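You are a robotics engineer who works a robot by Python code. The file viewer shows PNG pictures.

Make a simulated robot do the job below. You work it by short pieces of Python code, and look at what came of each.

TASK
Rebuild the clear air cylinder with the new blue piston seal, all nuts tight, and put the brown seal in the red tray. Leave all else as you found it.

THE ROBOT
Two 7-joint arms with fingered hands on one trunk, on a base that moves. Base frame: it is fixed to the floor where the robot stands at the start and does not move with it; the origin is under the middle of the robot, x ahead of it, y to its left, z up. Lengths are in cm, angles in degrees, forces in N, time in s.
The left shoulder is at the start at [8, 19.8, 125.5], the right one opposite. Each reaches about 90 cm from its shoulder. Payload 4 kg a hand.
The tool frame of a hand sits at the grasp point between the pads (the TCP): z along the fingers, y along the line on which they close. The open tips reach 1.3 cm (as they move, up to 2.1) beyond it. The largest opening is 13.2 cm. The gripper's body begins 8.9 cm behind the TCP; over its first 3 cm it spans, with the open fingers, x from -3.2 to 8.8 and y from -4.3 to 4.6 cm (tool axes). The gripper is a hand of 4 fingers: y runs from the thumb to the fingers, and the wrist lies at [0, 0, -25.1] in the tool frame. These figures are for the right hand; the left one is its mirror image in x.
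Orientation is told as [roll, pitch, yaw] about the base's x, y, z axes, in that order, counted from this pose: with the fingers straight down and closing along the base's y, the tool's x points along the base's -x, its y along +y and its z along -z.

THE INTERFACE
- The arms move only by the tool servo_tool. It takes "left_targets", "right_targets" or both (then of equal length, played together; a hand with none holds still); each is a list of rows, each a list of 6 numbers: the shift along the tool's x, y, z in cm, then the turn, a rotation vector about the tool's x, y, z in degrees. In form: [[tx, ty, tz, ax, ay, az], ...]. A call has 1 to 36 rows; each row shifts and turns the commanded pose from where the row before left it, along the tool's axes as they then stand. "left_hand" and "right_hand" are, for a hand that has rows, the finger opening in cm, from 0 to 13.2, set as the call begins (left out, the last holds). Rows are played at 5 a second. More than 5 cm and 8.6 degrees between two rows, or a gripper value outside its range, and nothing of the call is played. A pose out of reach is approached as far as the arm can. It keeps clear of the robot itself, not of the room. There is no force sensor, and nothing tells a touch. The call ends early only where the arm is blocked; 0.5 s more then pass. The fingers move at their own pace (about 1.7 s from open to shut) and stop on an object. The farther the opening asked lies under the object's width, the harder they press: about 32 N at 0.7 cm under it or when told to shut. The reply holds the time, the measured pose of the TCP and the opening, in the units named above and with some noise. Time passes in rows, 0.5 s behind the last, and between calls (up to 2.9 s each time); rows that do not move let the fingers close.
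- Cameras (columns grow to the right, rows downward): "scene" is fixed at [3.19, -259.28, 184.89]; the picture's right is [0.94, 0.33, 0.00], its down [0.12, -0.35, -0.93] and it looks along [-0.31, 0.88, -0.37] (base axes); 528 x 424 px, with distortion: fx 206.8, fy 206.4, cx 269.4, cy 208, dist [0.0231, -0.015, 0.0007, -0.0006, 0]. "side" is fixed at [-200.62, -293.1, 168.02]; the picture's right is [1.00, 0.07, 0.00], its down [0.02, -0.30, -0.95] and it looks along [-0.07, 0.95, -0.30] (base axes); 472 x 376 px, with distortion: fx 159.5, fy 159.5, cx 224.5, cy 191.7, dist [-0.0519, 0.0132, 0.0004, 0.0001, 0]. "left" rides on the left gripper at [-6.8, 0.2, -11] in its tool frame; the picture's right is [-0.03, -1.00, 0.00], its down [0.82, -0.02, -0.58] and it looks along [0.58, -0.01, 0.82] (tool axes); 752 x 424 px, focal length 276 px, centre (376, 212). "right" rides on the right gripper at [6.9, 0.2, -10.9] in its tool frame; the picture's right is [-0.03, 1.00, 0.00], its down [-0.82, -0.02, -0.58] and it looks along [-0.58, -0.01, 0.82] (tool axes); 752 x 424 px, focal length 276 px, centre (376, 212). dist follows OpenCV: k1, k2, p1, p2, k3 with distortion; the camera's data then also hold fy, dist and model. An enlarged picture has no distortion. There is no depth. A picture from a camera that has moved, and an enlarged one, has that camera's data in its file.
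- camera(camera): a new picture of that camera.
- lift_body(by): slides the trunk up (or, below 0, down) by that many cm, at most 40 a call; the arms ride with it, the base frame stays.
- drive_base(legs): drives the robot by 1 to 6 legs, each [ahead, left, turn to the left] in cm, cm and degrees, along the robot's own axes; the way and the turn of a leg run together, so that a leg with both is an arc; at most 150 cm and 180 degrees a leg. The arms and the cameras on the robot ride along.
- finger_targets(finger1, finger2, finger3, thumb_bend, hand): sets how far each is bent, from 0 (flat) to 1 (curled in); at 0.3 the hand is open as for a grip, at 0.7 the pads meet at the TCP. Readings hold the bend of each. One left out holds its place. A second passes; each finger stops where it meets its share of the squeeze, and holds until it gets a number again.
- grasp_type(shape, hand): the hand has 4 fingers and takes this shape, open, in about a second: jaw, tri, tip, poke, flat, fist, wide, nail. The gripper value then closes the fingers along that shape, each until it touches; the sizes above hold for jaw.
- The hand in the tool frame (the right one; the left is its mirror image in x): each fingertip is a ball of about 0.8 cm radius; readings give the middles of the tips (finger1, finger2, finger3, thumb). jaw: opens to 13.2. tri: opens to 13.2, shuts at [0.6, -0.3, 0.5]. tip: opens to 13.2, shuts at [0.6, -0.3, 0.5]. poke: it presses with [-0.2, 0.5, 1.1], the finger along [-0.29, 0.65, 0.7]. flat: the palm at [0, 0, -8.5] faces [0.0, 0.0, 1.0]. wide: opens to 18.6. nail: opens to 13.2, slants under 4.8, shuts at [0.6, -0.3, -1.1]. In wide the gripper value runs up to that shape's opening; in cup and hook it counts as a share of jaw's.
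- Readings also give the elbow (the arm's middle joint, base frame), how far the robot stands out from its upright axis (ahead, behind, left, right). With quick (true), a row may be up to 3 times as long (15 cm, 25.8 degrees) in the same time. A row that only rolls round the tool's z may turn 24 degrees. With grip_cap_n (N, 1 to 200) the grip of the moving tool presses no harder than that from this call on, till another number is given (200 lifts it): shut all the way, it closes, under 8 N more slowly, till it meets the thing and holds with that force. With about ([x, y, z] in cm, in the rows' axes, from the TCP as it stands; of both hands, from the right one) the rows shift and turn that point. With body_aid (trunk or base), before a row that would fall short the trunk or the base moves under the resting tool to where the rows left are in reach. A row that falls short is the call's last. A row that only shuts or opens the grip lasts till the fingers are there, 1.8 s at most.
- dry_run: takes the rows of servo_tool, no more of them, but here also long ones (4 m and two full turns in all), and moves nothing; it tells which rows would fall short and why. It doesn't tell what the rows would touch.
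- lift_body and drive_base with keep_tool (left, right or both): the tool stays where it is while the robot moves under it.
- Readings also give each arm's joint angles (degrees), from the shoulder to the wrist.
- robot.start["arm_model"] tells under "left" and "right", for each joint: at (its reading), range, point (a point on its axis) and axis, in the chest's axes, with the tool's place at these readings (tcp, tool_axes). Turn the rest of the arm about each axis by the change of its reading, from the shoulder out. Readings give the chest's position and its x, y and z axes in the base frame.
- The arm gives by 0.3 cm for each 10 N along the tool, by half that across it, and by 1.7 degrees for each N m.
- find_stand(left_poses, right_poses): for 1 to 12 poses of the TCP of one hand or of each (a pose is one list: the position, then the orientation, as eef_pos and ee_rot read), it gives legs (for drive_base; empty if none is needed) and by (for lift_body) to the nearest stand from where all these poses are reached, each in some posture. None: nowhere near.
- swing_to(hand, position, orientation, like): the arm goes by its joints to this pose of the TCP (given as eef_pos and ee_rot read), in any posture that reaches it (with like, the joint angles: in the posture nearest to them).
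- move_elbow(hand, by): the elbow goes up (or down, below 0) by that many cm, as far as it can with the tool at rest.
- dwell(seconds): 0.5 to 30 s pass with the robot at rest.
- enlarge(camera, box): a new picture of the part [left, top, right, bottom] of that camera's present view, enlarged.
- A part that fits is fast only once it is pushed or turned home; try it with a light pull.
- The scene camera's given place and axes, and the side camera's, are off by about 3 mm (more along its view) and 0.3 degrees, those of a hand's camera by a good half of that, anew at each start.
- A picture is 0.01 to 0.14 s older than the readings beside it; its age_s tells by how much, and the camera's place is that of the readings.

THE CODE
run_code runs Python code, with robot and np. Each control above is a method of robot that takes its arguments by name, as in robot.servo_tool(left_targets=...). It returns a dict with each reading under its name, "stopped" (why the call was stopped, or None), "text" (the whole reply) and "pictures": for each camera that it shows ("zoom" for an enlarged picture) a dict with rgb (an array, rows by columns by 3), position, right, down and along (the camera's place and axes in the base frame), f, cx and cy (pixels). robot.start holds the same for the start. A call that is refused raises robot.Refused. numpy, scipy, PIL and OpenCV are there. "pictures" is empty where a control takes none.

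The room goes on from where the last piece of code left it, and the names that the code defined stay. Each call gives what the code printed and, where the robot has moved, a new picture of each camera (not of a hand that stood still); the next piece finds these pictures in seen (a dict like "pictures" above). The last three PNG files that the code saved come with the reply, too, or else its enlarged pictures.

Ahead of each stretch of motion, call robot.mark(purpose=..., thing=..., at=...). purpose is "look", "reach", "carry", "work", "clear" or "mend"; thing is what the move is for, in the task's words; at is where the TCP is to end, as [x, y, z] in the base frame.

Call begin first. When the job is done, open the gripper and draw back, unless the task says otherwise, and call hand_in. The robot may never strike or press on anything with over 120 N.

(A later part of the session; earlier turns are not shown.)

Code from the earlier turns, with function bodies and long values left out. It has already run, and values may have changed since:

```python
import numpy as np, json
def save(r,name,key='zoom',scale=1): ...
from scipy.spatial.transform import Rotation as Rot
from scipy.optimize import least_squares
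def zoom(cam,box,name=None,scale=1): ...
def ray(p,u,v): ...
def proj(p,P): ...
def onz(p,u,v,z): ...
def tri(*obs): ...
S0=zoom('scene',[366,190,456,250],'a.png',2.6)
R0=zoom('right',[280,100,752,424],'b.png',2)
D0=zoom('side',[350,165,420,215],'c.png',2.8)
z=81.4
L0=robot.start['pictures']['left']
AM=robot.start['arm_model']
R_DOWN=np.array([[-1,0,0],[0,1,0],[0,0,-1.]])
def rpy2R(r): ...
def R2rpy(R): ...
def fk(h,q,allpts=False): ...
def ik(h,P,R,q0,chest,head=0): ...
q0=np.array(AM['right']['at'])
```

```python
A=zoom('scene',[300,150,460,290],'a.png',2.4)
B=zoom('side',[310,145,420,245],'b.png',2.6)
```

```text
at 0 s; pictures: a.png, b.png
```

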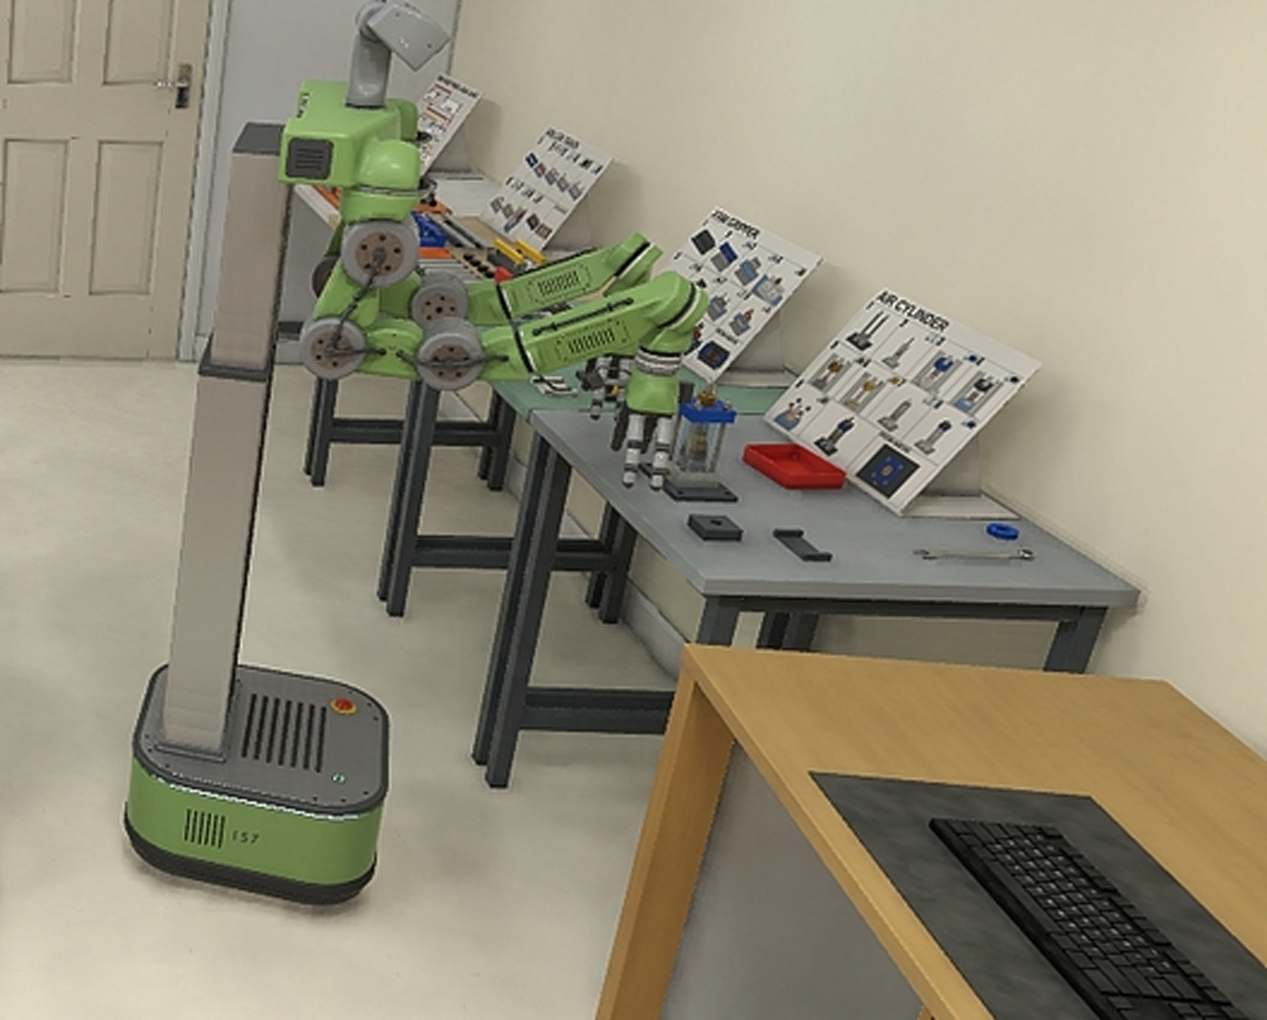

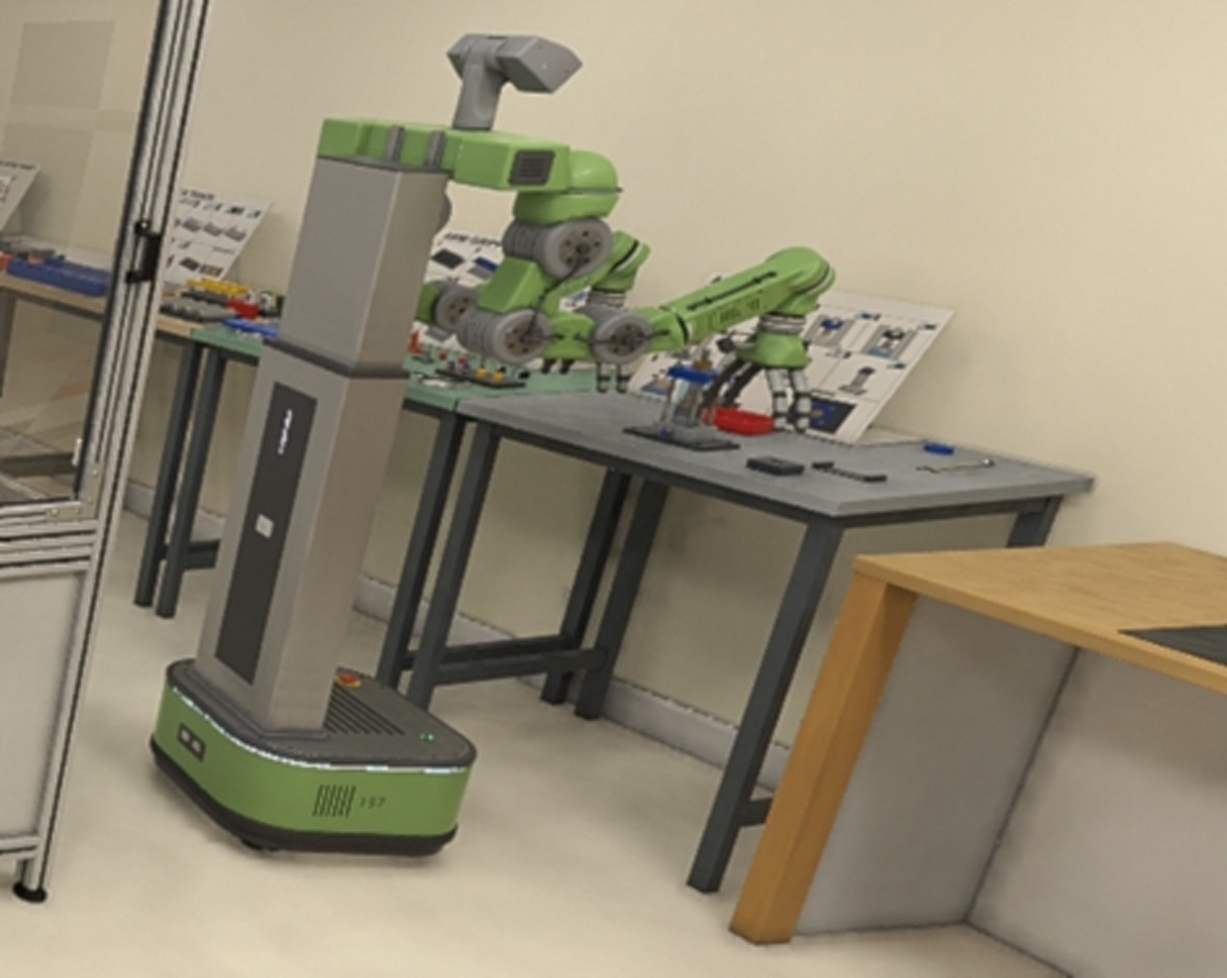

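```python
robot.mark(purpose='reach',thing='clear air cylinder',at=[64.2,-13.2,105.3])
r=robot.lift_body(by=10); print(r['text'])
V1=zoom('right',[452,130,752,424])
r=robot.drive_base(legs=[[10.3,-9.5,16]]); print(r['text'])
```

```text
t: 1.8
left_eef_pos: [48.99, 17.58, 102.13]
left_ee_rot: [0.0, 0.1, 0.0]
left_opening: 13.2
left_shape: jaw
left_bend: [0.3, 0.3, 0.3, 0.3]
left_fingertips: [[-1.74, 7.37, 0.46], [1.74, 7.42, 0.55], [1.84, -7.42, 0.49], [-1.82, -7.33, 0.55]]
left_joint angles: [-3.0, -16.8, 86.1, 48.4, 107.1, 162.5, -159.9]
left_elbow: [20.21, 19.13, 116.27]
right_eef_pos: [49.21, -19.86, 105.27]
right_ee_rot: [0.0, 0.1, 0.0]
right_opening: 13.18
right_shape: jaw
right_bend: [0.3, 0.3, 0.3, 0.3]
right_fingertips: [[1.85, 7.38, 0.46], [-1.79, 7.4, 0.5], [-1.79, -7.34, 0.5], [1.84, -7.3, 0.5]]
right_joint angles: [0.0, -16.8, 96.1, 38.8, 105.7, 164.0, 15.6]
right_elbow: [20.32, -19.91, 119.37]
trunk travel left (down, up): [-76.4, 7.6]
robot x, y, heading: [-0.19, -0.03, -0.0]
stands out: [58.5, 27.5, 27.5, 28.1]
chest position: [0.31, 0.11, 135.0]
chest axes: [[1.0, 0.0, -0.0022], [0.0, 1.0, 0.0001], [0.0022, -0.0001, 1.0]]
t: 3.7
left_eef_pos: [53.77, 22.5, 102.09]
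left_ee_rot: [0.2, 0.2, 16.0]
left_opening: 13.2
left_shape: jaw
left_bend: [0.3, 0.3, 0.3, 0.3]
left_fingertips: [[-1.74, 7.37, 0.46], [1.74, 7.42, 0.55], [1.84, -7.42, 0.49], [-1.82, -7.33, 0.55]]
left_joint angles: [-3.0, -16.9, 86.1, 48.6, 107.0, 162.6, -160.0]
left_elbow: [25.22, 15.98, 116.15]
right_eef_pos: [64.37, -13.53, 105.27]
right_ee_rot: [0.1, 0.1, 16.0]
right_opening: 13.18
right_shape: jaw
right_bend: [0.3, 0.3, 0.3, 0.3]
right_fingertips: [[1.85, 7.38, 0.46], [-1.79, 7.4, 0.5], [-1.79, -7.34, 0.5], [1.84, -7.3, 0.5]]
right_joint angles: [0.1, -17.1, 96.6, 38.5, 106.4, 163.2, 16.4]
right_elbow: [36.44, -21.26, 119.57]
trunk travel left (down, up): [-76.0, 8.0]
robot x, y, heading: [11.22, -7.84, 16.0]
stands out: [58.6, 27.5, 27.5, 28.2]
chest position: [12.0, -7.83, 134.97]
chest axes: [[0.9612, 0.2758, -0.004], [-0.2758, 0.9612, 0.0009], [0.0041, 0.0002, 1.0]]
at 4 s; pictures: scene, right, left, side, 021_zoom.png
```

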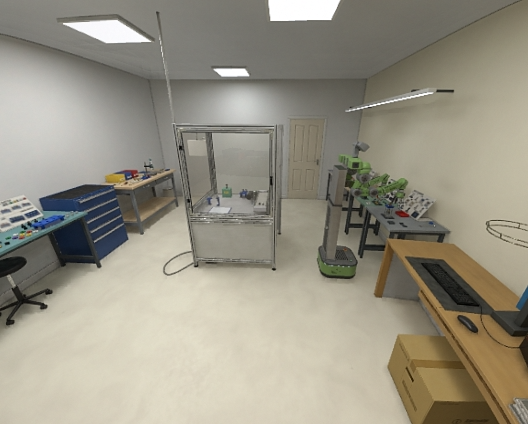

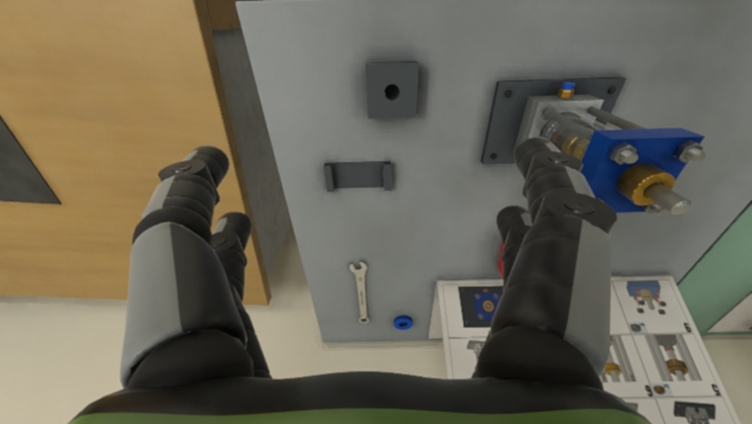

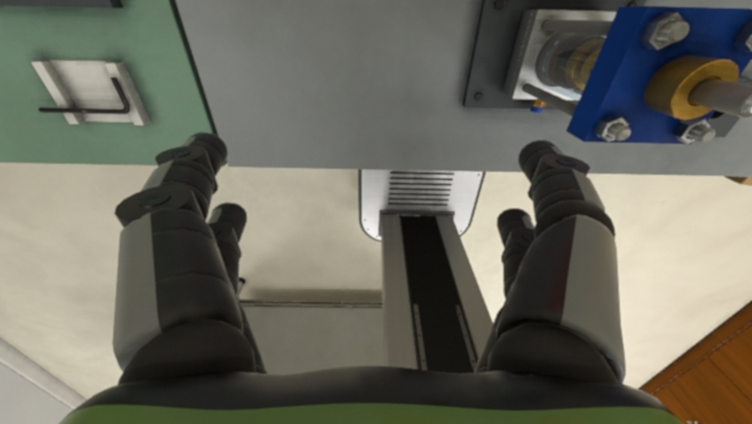

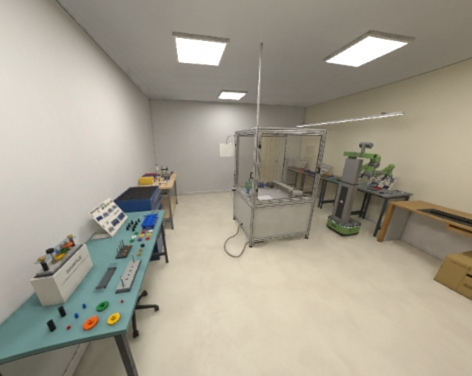

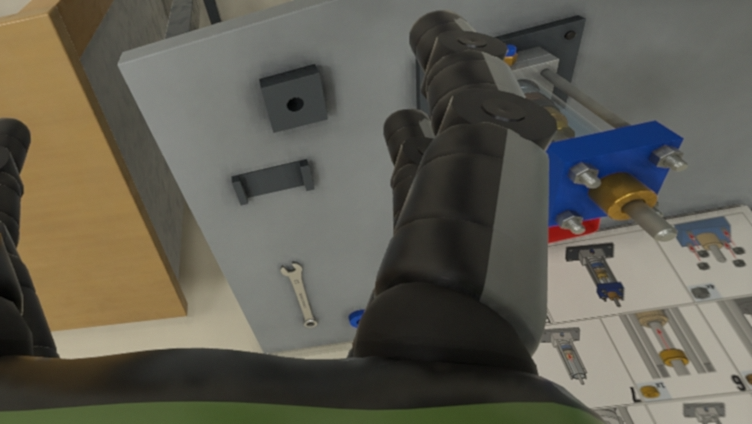

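```python
R1=zoom('right',[470,60,730,230],'a.png',2)
L1=zoom('left',[500,0,752,160],'b.png',2)
R1b=zoom('right',[300,40,440,210],'c.png',2)
rr=robot.camera(camera='right'); print(rr.keys())
```

```text
dict_keys(['stopped', 'text', 'taken', 'pictures'])
at 4 s; pictures: a.png, b.png, c.png
```

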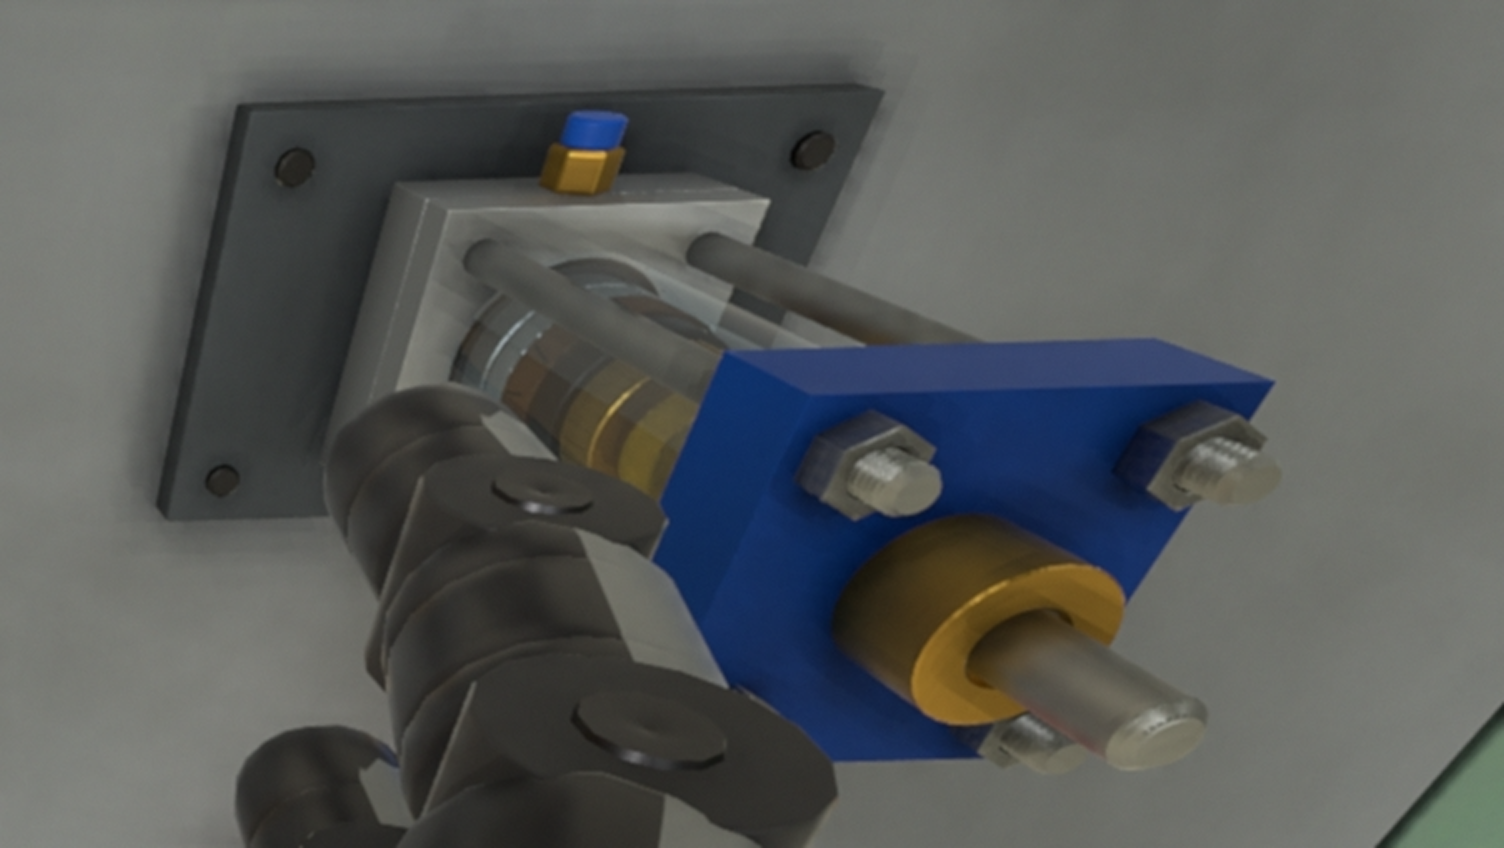

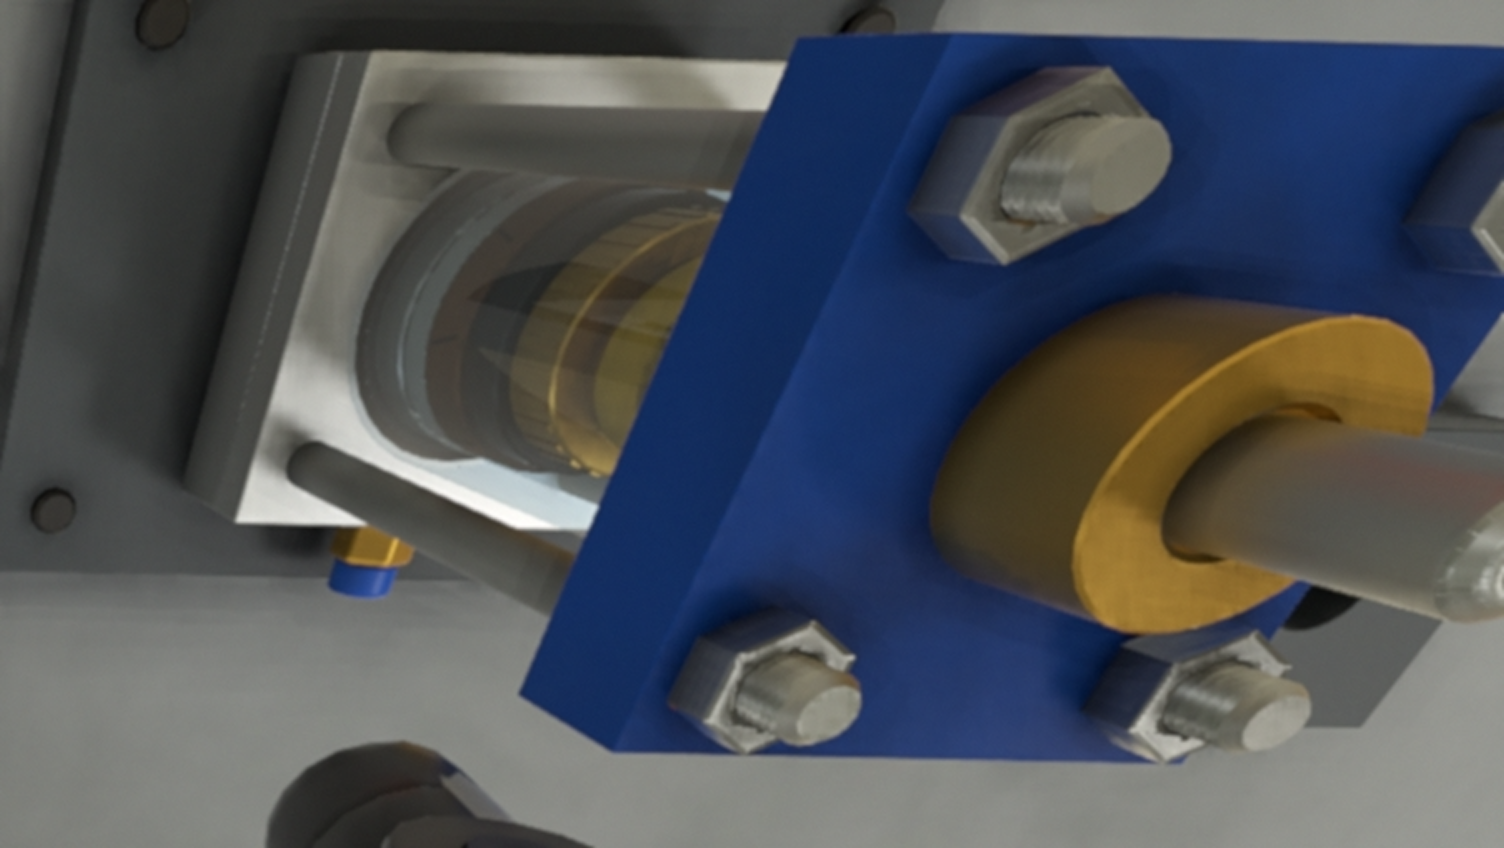

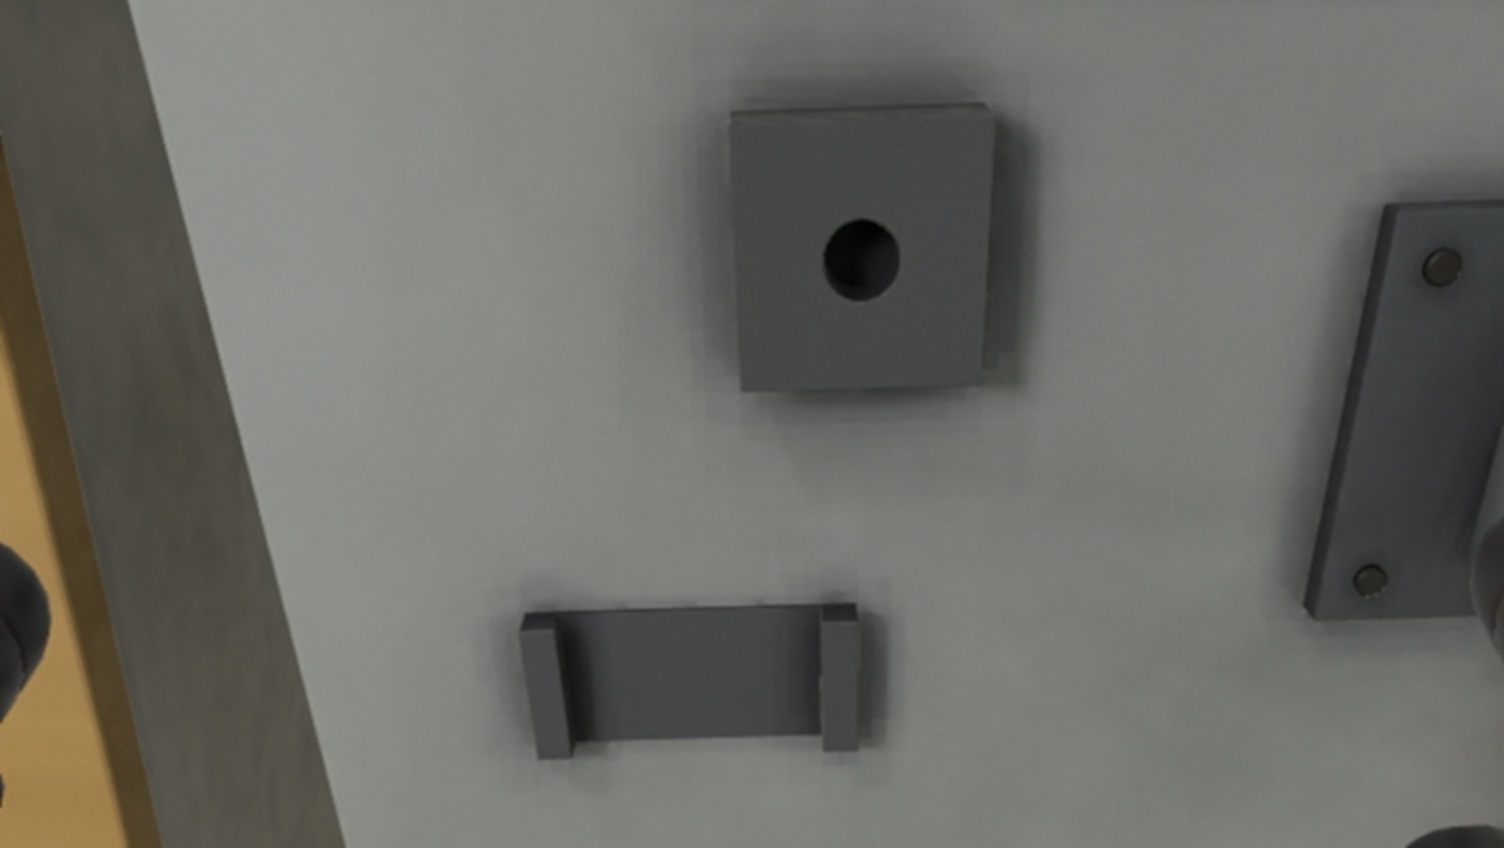

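```python
for n,a,b in [('studNR',(915,490),(1276,722)),('studNL',(1252,478),(828,712)),('studFL',(1062,755),(1128,168)),('capNR',(810,396),(1183,763)),('capNL',(1275,381),(614,751)),('capbotNL',(1157,339),(520,693)),('baseNL',(770,199),(237,521)),('screwNL',(815,151),(54,511))]:
    print(n,*tri((R1,*a),(L1,*b)))
print('rod',tri((R1,1159,741),(V1,668,233)))
print('studNR',tri((R1,915,490),(V1,591,181)))
print('studNL',tri((R1,1252,478),(V1,681,163)))
print('blockhole',tri((R1b,862,260),(V1,295,104),(R0,716,395)))
print('corner',tri((seen['right'],236,2),(V1,118,65),(R0,311,305)))
for k in ('position','right','down','along'): print(R1[k],seen['right'][k],rr['pictures']['right'][k])
print(rr['text'])
```

```text
studNR [60.86  4.77 97.67] [0.23, 0.23]
studNL [59.5   9.42 97.61] [0.23, 0.23]
studFL [64.19 10.75 97.6 ] [0.21, 0.21]
capNR [60.21  3.59 96.3 ] [0.26, 0.26]
capNL [58.3  10.16 96.27] [0.26, 0.26]
capbotNL [58.31 10.19 94.31] [0.26, 0.26]
baseNL [58.31 10.16 85.15] [0.27, 0.27]
screwNL [57.23 12.42 82.71] [0.29, 0.29]
rod (array([ 62.94,   8.28, 100.17]), [0.04, 0.04])
studNR (array([61.14,  4.88, 97.42]), [0.12, 0.12])
studNL (array([59.76,  9.74, 97.31]), [0.04, 0.04])
blockhole (array([ 63.85, -11.84,  83.42]), [0.03, 0.1, 0.12])
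corner (array([ 59.99, -28.99,  81.7 ]), [0.04, 0.11, 0.08])
[ 57.67 -15.23 116.19] [ 57.67 -15.23 116.19] [ 57.67 -15.23 116.19]
[-0.25  0.97 -0.  ] [-0.25  0.97 -0.  ] [-0.25  0.97 -0.  ]
[0.79 0.2  0.58] [0.79 0.2  0.58] [0.79 0.2  0.58]
[ 0.56  0.14 -0.82] [ 0.56  0.14 -0.82] [ 0.56  0.14 -0.82]
taken
at 4 s; pictures: none, as the robot has not moved
```

```python
import time
last=r
CMD={h:[np.array(last[h+'_eef_pos'],float),rpy2R(last[h+'_ee_rot'])] for h in ('left','right')}
def meas(h,r=None):
    r=r or last; return np.array(r[h+'_eef_pos'],float),rpy2R(r[h+'_ee_rot'])
def Rz(a): return Rot.from_euler('z',a,degrees=True).as_matrix()
def down(yaw,pitch=0,roll=0): return rpy2R([roll,pitch,yaw])
def interp(P0,R0,P1,R1,n=None,step=3.0,ang=8.0,ease=False):
    rv=Rot.from_matrix(R0.T@R1).as_rotvec()
    d=np.linalg.norm(P1-P0); a=np.degrees(np.linalg.norm(rv))
    if n is None: n=max(1,int(np.ceil(d/step-1e-6)),int(np.ceil(a/ang-1e-6)))
    out=[]
    for i in range(1,n+1):
        s=i/n
        out.append((P0+(P1-P0)*s,R0@Rot.from_rotvec(rv*s).as_matrix()))
    return out
def path(h,wps,start=None):
    # wps: (P,R[,opts])
    P,R=start or CMD[h]; out=[]
    for w in wps:
        P1=np.array(w[0],float) if w[0] is not None else P; R1=w[1] if w[1] is not None else R
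        out+=interp(P,R,P1,R1,**(w[2] if len(w)>2 else {})); P,R=P1,R1
    return out
def torows(h,poses,start=None):
    P,R=start or CMD[h]; rows=[]
    for P1,R1 in poses:
        rows.append([round(float(v),4) for v in np.r_[R.T@(P1-P),np.degrees(Rot.from_matrix(R.T@R1).as_rotvec())]]); P,R=P1,R1
    return rows
def status(hs=('left','right')):
    for h in hs:
        P,R=meas(h); e=P-CMD[h][0]; er=np.degrees(Rot.from_matrix(R@CMD[h][1].T).as_rotvec())
        print(h,'t',last['t'],'pos',P,'rot',last[h+'_ee_rot'],'open',last[h+'_opening'],'err',e,er,'q',last[h+'_joint angles'])
def play(right=None,left=None,rh=None,lh=None,quiet=False,**kw):
    global last
    n=max(len(right or []),len(left or []))
    tr={}
    for h,p in (('right',right),('left',left)):
        if p: tr[h]=list(p)+[p[-1]]*(n-len(p))
    for i in range(0,n,36):
        a=dict(kw)
        for h,p in tr.items():
            a[h+'_targets']=torows(h,p[i:i+36])
        if rh is not None and i==0: a['right_hand']=rh
        if lh is not None and i==0: a['left_hand']=lh
        last=robot.servo_tool(**a)
        for h,p in tr.items(): CMD[h]=list(p[i:i+36][-1])
        if last['stopped']:
            print('STOPPED',last['stopped']); print(last['text']); break
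    if not quiet: status(tr.keys())
    return last
def dry(right=None,left=None):
    a={}
    n=max(len(right or []),len(left or []))
    for h,p in (('right',right),('left',left)):
        if p: a[h+'_targets']=torows(h,list(p)+[p[-1]]*(n-len(p)))
    print(robot.dry_run(**a)['text'])
CY=np.array([62.7,8.0]); TH=16.0
e1=np.array([np.cos(np.radians(TH)),np.sin(np.radians(TH)),0]); e2=np.array([-e1[1],e1[0],0]); ez=np.array([0,0,1.])
def dirv(a): return np.array([np.cos(np.radians(a)),np.sin(np.radians(a)),0])
dobs=122
RL=down(dobs,40); print(RL)
PL=np.r_[CY,98]+20*dirv(dobs); print(PL)
chest=np.array(last['chest position'])
print(ik('left',PL,RL,np.array(last['left_joint angles']),chest,16))
pl=path('left',[(PL+np.array([-1,2,3]),down(75,18)),(PL,RL)])
print(len(pl))
dry(left=pl)
```

```text
[[ 0.41 -0.85  0.34]
 [-0.65 -0.53 -0.55]
 [ 0.64  0.   -0.77]]
[52.1  24.96 98.  ]
(array([ 24.67, -15.28,  56.81,  71.41, 162.97, 148.52, -51.54]), np.float64(0.0030784124768321957))
15
every row is in reach
left fingertips at the last pose, as now bent (base frame): [[45.1, 21.9, 96.6], [46.5, 19.6, 98.9], [59.1, 27.5, 98.9], [57.6, 29.8, 96.6]]
at 4 s; pictures: scene, side
```

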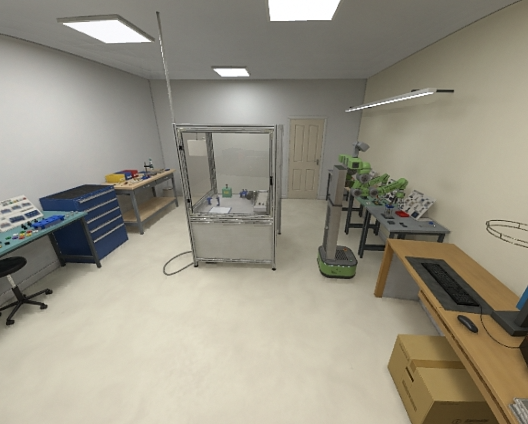

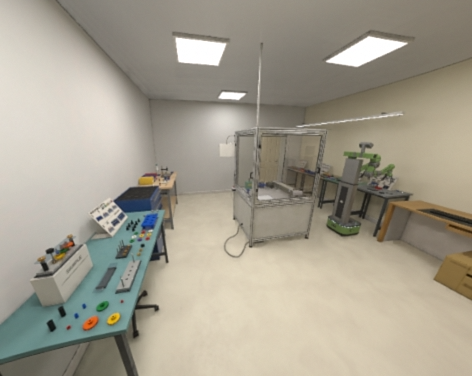

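```python
dobs=128
RL=down(dobs,40); PL=np.r_[CY,98]+20.5*dirv(dobs)
pl=path('left',[(PL+np.array([0,1.5,3]),down(75,18)),(PL,RL)])
pr=path('right',[([59.0,2.0,106.5],down(22),dict(n=len(pl)))])
robot.mark(purpose='reach',thing='cap nut (near right)',at=[59.0,2.0,106.5])
play(right=pr,left=pl)
R2=zoom('right',[290,50,510,220],'a.png',2)
R2p=zoom('right',[230,250,530,390],'b.png',2)
L2=zoom('left',[280,200,480,400],'c.png',2)
```

```text
right t 4.7 pos [ 63.68 -11.42 105.27] rot [0.1, 0.0, 16.5] open 13.18 err [  4.68 -13.42  -1.23] [ 0.09  0.03 -5.5 ] q [-2.8, -16.5, 95.7, 39.0, 105.8, 163.9, 18.1]
left t 4.7 pos [ 52.24  23.64 101.72] rot [-2.4, 6.9, 38.0] open 13.2 err [ 2.16 -0.51  3.72] [ 36.01  -6.91 -86.29] q [2.0, -15.6, 91.2, 37.2, 109.9, 165.1, -143.0]
at 5 s; pictures: scene, right, left, side, a.png, b.png, c.png
```

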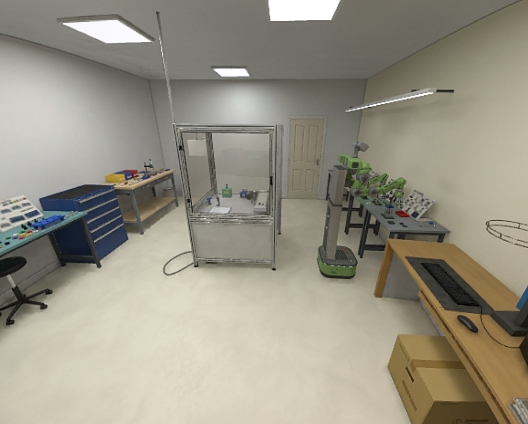

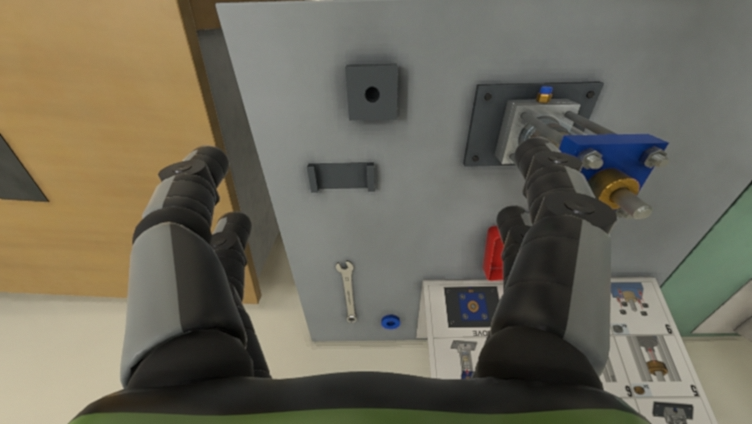

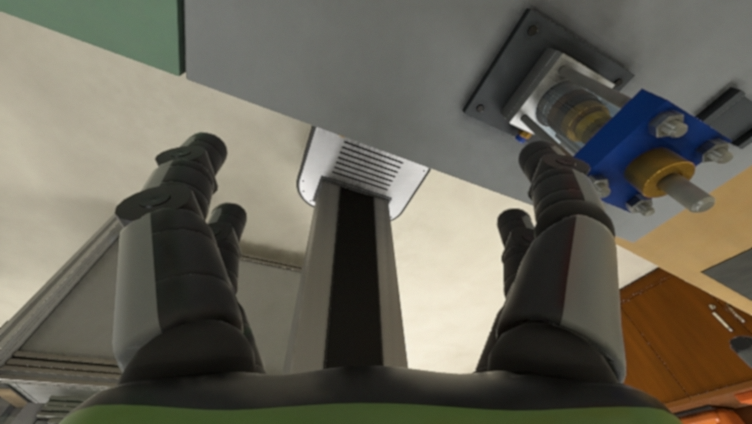

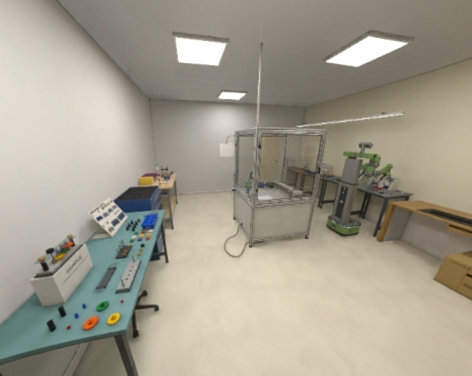

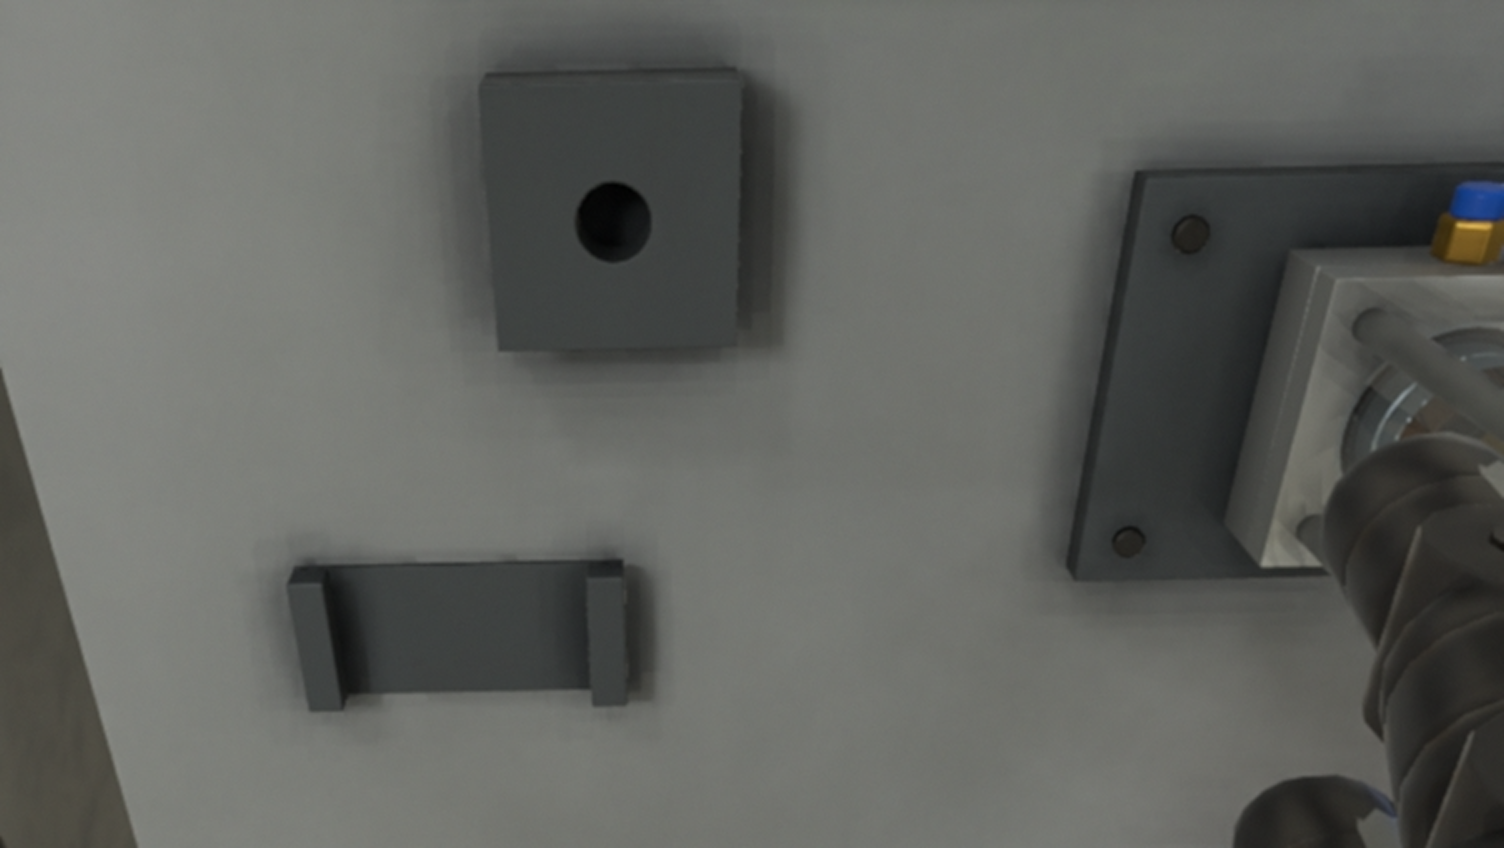

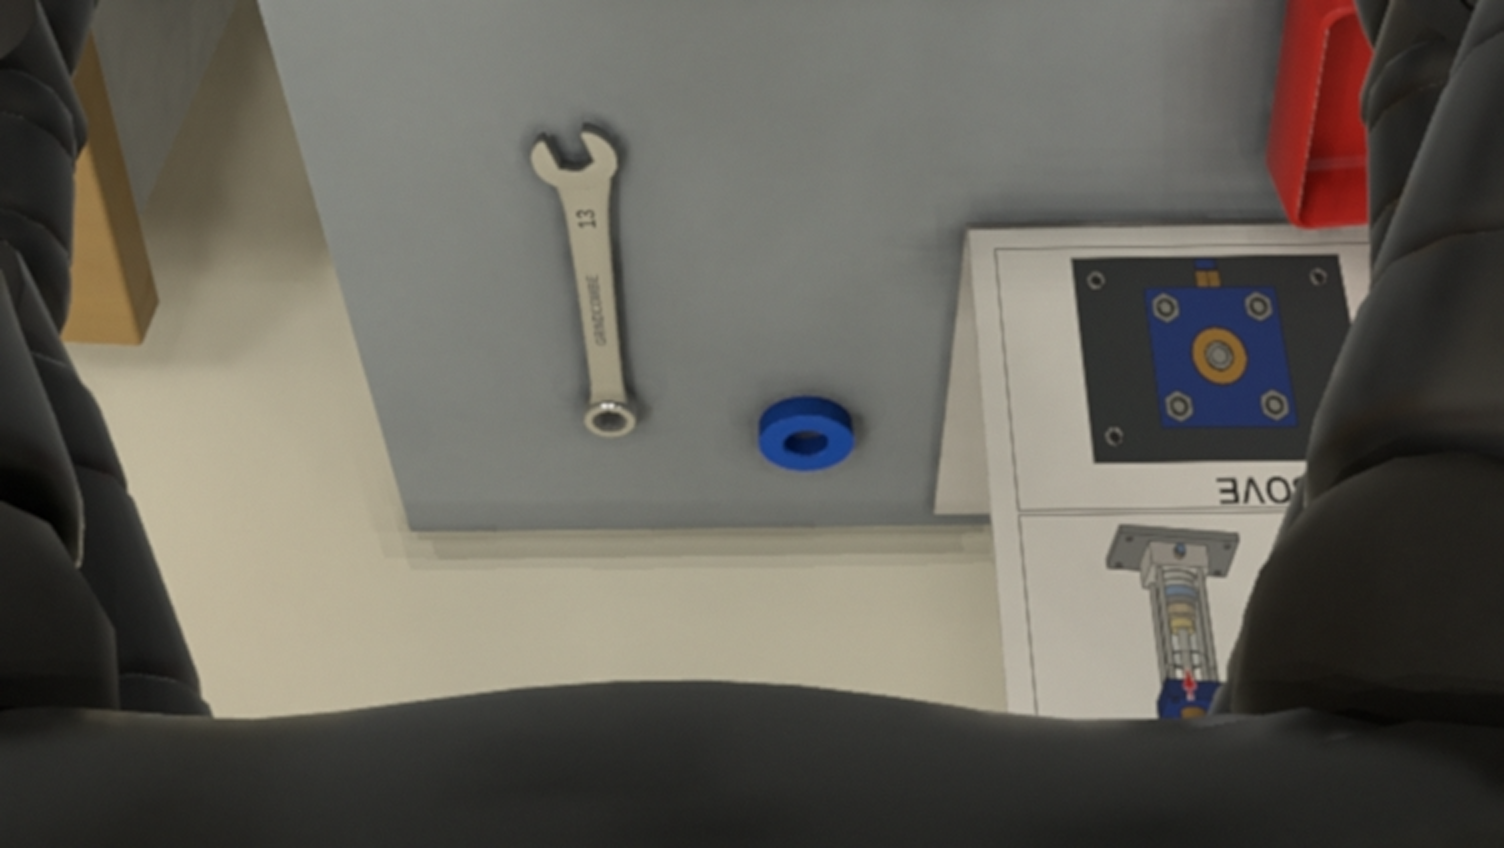

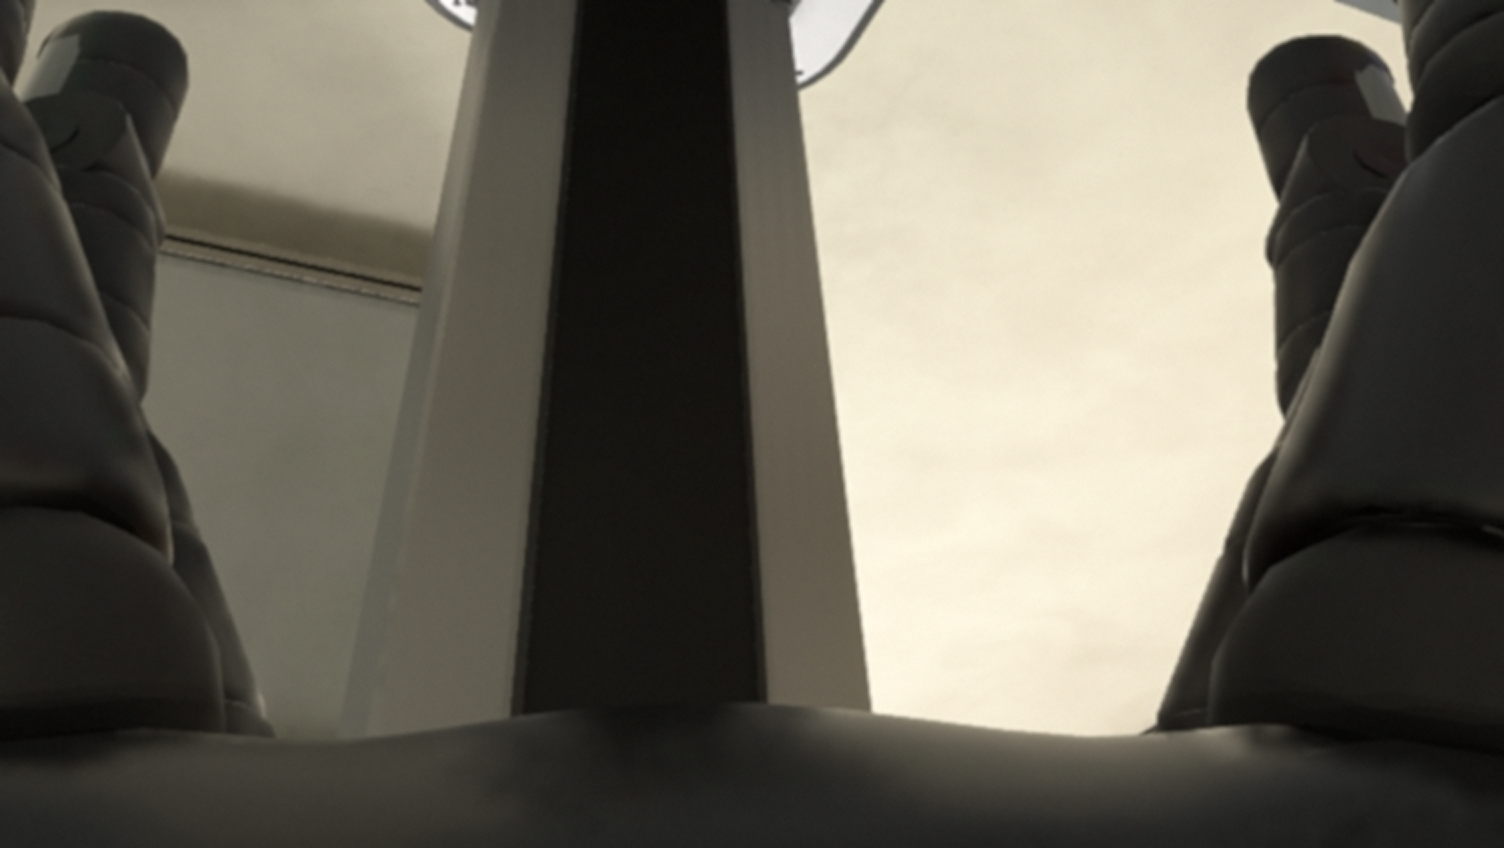

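```python
print(last['text']); print({k:v for k,v in last.items() if k not in('pictures','text')})
```

```text
t: 4.7
left_eef_pos: [52.24, 23.64, 101.72]
left_ee_rot: [-2.4, 6.9, 38.0]
left_opening: 13.2
left_shape: jaw
left_bend: [0.3, 0.3, 0.3, 0.3]
left_fingertips: [[-1.74, 7.37, 0.46], [1.74, 7.42, 0.55], [1.84, -7.42, 0.49], [-1.82, -7.33, 0.55]]
left_joint angles: [2.0, -15.6, 91.2, 37.2, 109.9, 165.1, -143.0]
left_elbow: [25.91, 17.38, 118.23]
right_eef_pos: [63.68, -11.42, 105.27]
right_ee_rot: [0.1, 0.0, 16.5]
right_opening: 13.18
right_shape: jaw
right_bend: [0.3, 0.3, 0.3, 0.3]
right_fingertips: [[1.85, 7.38, 0.46], [-1.79, 7.4, 0.5], [-1.79, -7.34, 0.5], [1.84, -7.3, 0.5]]
right_joint angles: [-2.8, -16.5, 95.7, 39.0, 105.8, 163.9, 18.1]
right_elbow: [36.3, -20.73, 119.37]
right hand out of reach, approached as far as the arm can: row 3 (row 3: joint 3, 6 at its end (1 is at the shoulder); short by 1.1 cm and 0.0 degrees)
left joints allow a turn about the tool's z of: [30.0, -310.0]
right joints allow a turn about the tool's z of: [150.0, -190.0]
trunk travel left (down, up): [-76.0, 8.0]
robot x, y, heading: [11.19, -7.83, 16.0]
stands out: [58.2, 27.5, 27.9, 27.5]
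chest position: [11.48, -7.9, 135.04]
chest axes: [[0.9612, 0.2759, -0.0015], [-0.2759, 0.9612, -0.0002], [0.0014, 0.0006, 1.0]]
{'stopped': None, 't': 4.7, 'left_eef_pos': [52.24, 23.64, 101.72], 'left_ee_rot': [-2.4, 6.9, 38.0], 'left_opening': 13.2, 'left_shape': 'jaw', 'left_bend': [0.3, 0.3, 0.3, 0.3], 'left_fingertips': [[-1.74, 7.37, 0.46], [1.74, 7.42, 0.55], [1.84, -7.42, 0.49], [-1.82, -7.33, 0.55]], 'left_joint angles': [2.0, -15.6, 91.2, 37.2, 109.9, 165.1, -143.0], 'left_elbow': [25.91, 17.38, 118.23], 'right_eef_pos': [63.68, -11.42, 105.27], 'right_ee_rot': [0.1, 0.0, 16.5], 'right_opening': 13.18, 'right_shape': 'jaw', 'right_bend': [0.3, 0.3, 0.3, 0.3], 'right_fingertips': [[1.85, 7.38, 0.46], [-1.79, 7.4, 0.5], [-1.79, -7.34, 0.5], [1.84, -7.3, 0.5]], 'right_joint angles': [-2.8, -16.5, 95.7, 39.0, 105.8, 163.9, 18.1], 'right_elbow': [36.3, -20.73, 119.37], 'right hand out of reach, approached as far as the arm can': 'row 3 (row 3: joint 3, 6 at its end (1 is at the shoulder); short by 1.1 cm and 0.0 degrees)', "left joints allow a turn about the tool's z of": [30.0, -310.0], "right joints allow a turn about the tool's z of": [150.0, -190.0], 'trunk travel left (down, up)': [-76.0, 8.0], 'robot x, y, heading': [11.19, -7.83, 16.0], 'stands out': [58.2, 27.5, 27.9, 27.5], 'chest position': [11.48, -7.9, 135.04], 'chest axes': [[0.9612, 0.2759, -0.0015], [-0.2759, 0.9612, -0.0002], [0.0014, 0.0006, 1.0]]}
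at 5 s; pictures: none, as the robot has not moved
```

```python
def sync(hs=('left','right')):
    for h in hs: CMD[h]=list(meas(h))
def isshort(r): return any('out of reach' in k for k in r.keys())
def dryok(right=None,left=None):
    n=max(len(right or []),len(left or []))
    tr={h:list(p)+[p[-1]]*(n-len(p)) for h,p in (('right',right),('left',left)) if p}
    a={h+'_targets':torows(h,p[:36]) for h,p in tr.items()}
    t=robot.dry_run(**a)['text']
    ok='every row is in reach' in t and 'short' not in t
    if not ok: print('DRY:',t)
    return ok
class Halt(Exception): pass
def play(right=None,left=None,rh=None,lh=None,quiet=False,check=True,**kw):
    global last
    n=max(len(right or []),len(left or []))
    tr={h:list(p)+[p[-1]]*(n-len(p)) for h,p in (('right',right),('left',left)) if p}
    for i in range(0,n,36):
        if check and not dryok(**{h:p[i:i+36] for h,p in tr.items()}): raise Halt('dry run')
        a=dict(kw)
        for h,p in tr.items(): a[h+'_targets']=torows(h,p[i:i+36])
        if rh is not None and i==0: a['right_hand']=rh
        if lh is not None and i==0: a['left_hand']=lh
        last=robot.servo_tool(**a)
        for h,p in tr.items(): CMD[h]=list(p[i:i+36][-1])
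        if last['stopped'] or isshort(last):
            print('STOPPED',last['stopped']); print(last['text']); status(tr.keys()); sync(tr.keys()); raise Halt('stopped')
    if not quiet: status(tr.keys())
    return last
robot.mark(purpose='reach',thing='cap nut (near right)',at=[59.5,2.5,106.0])
last=robot.lift_body(by=4); sync(); status()
pl=path('left',[(PL,RL)])
pr=path('right',[([59.5,2.5,106.0],down(22),dict(n=len(pl)))])
play(right=pr,left=pl)
R2=zoom('right',[290,50,510,220],'a.png',2)
R2p=zoom('right',[230,250,530,390],'b.png',2)
L2=zoom('left',[280,200,480,400],'c.png',2)
```

```text
left t 5.8 pos [ 52.21  23.74 105.78] rot [-2.4, 6.8, 37.8] open 13.2 err [0. 0. 0.] [0. 0. 0.] q [2.0, -15.9, 92.2, 36.3, 111.2, 163.7, -141.9]
right t 5.8 pos [ 63.64 -11.38 109.3 ] rot [0.1, 0.0, 16.5] open 13.18 err [0. 0. 0.] [0. 0. 0.] q [-2.8, -16.5, 95.4, 39.6, 104.7, 165.0, 17.1]
right t 9.9 pos [ 59.33   2.5  105.9 ] rot [-0.2, -0.3, 22.1] open 13.18 err [-0.17  0.   -0.1 ] [-0.07 -0.35  0.1 ] q [-22.2, -8.4, 83.4, 40.4, 114.3, 154.0, 40.8]
left t 9.9 pos [50.06 24.2  97.96] rot [0.0, 39.7, 128.0] open 13.2 err [-0.02  0.05 -0.04] [0.24 0.18 0.  ] q [25.6, -7.0, 24.1, 99.3, 164.3, 146.8, -44.3]
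at 10 s; pictures: scene, right, left, side, a.png, b.png, c.png
```

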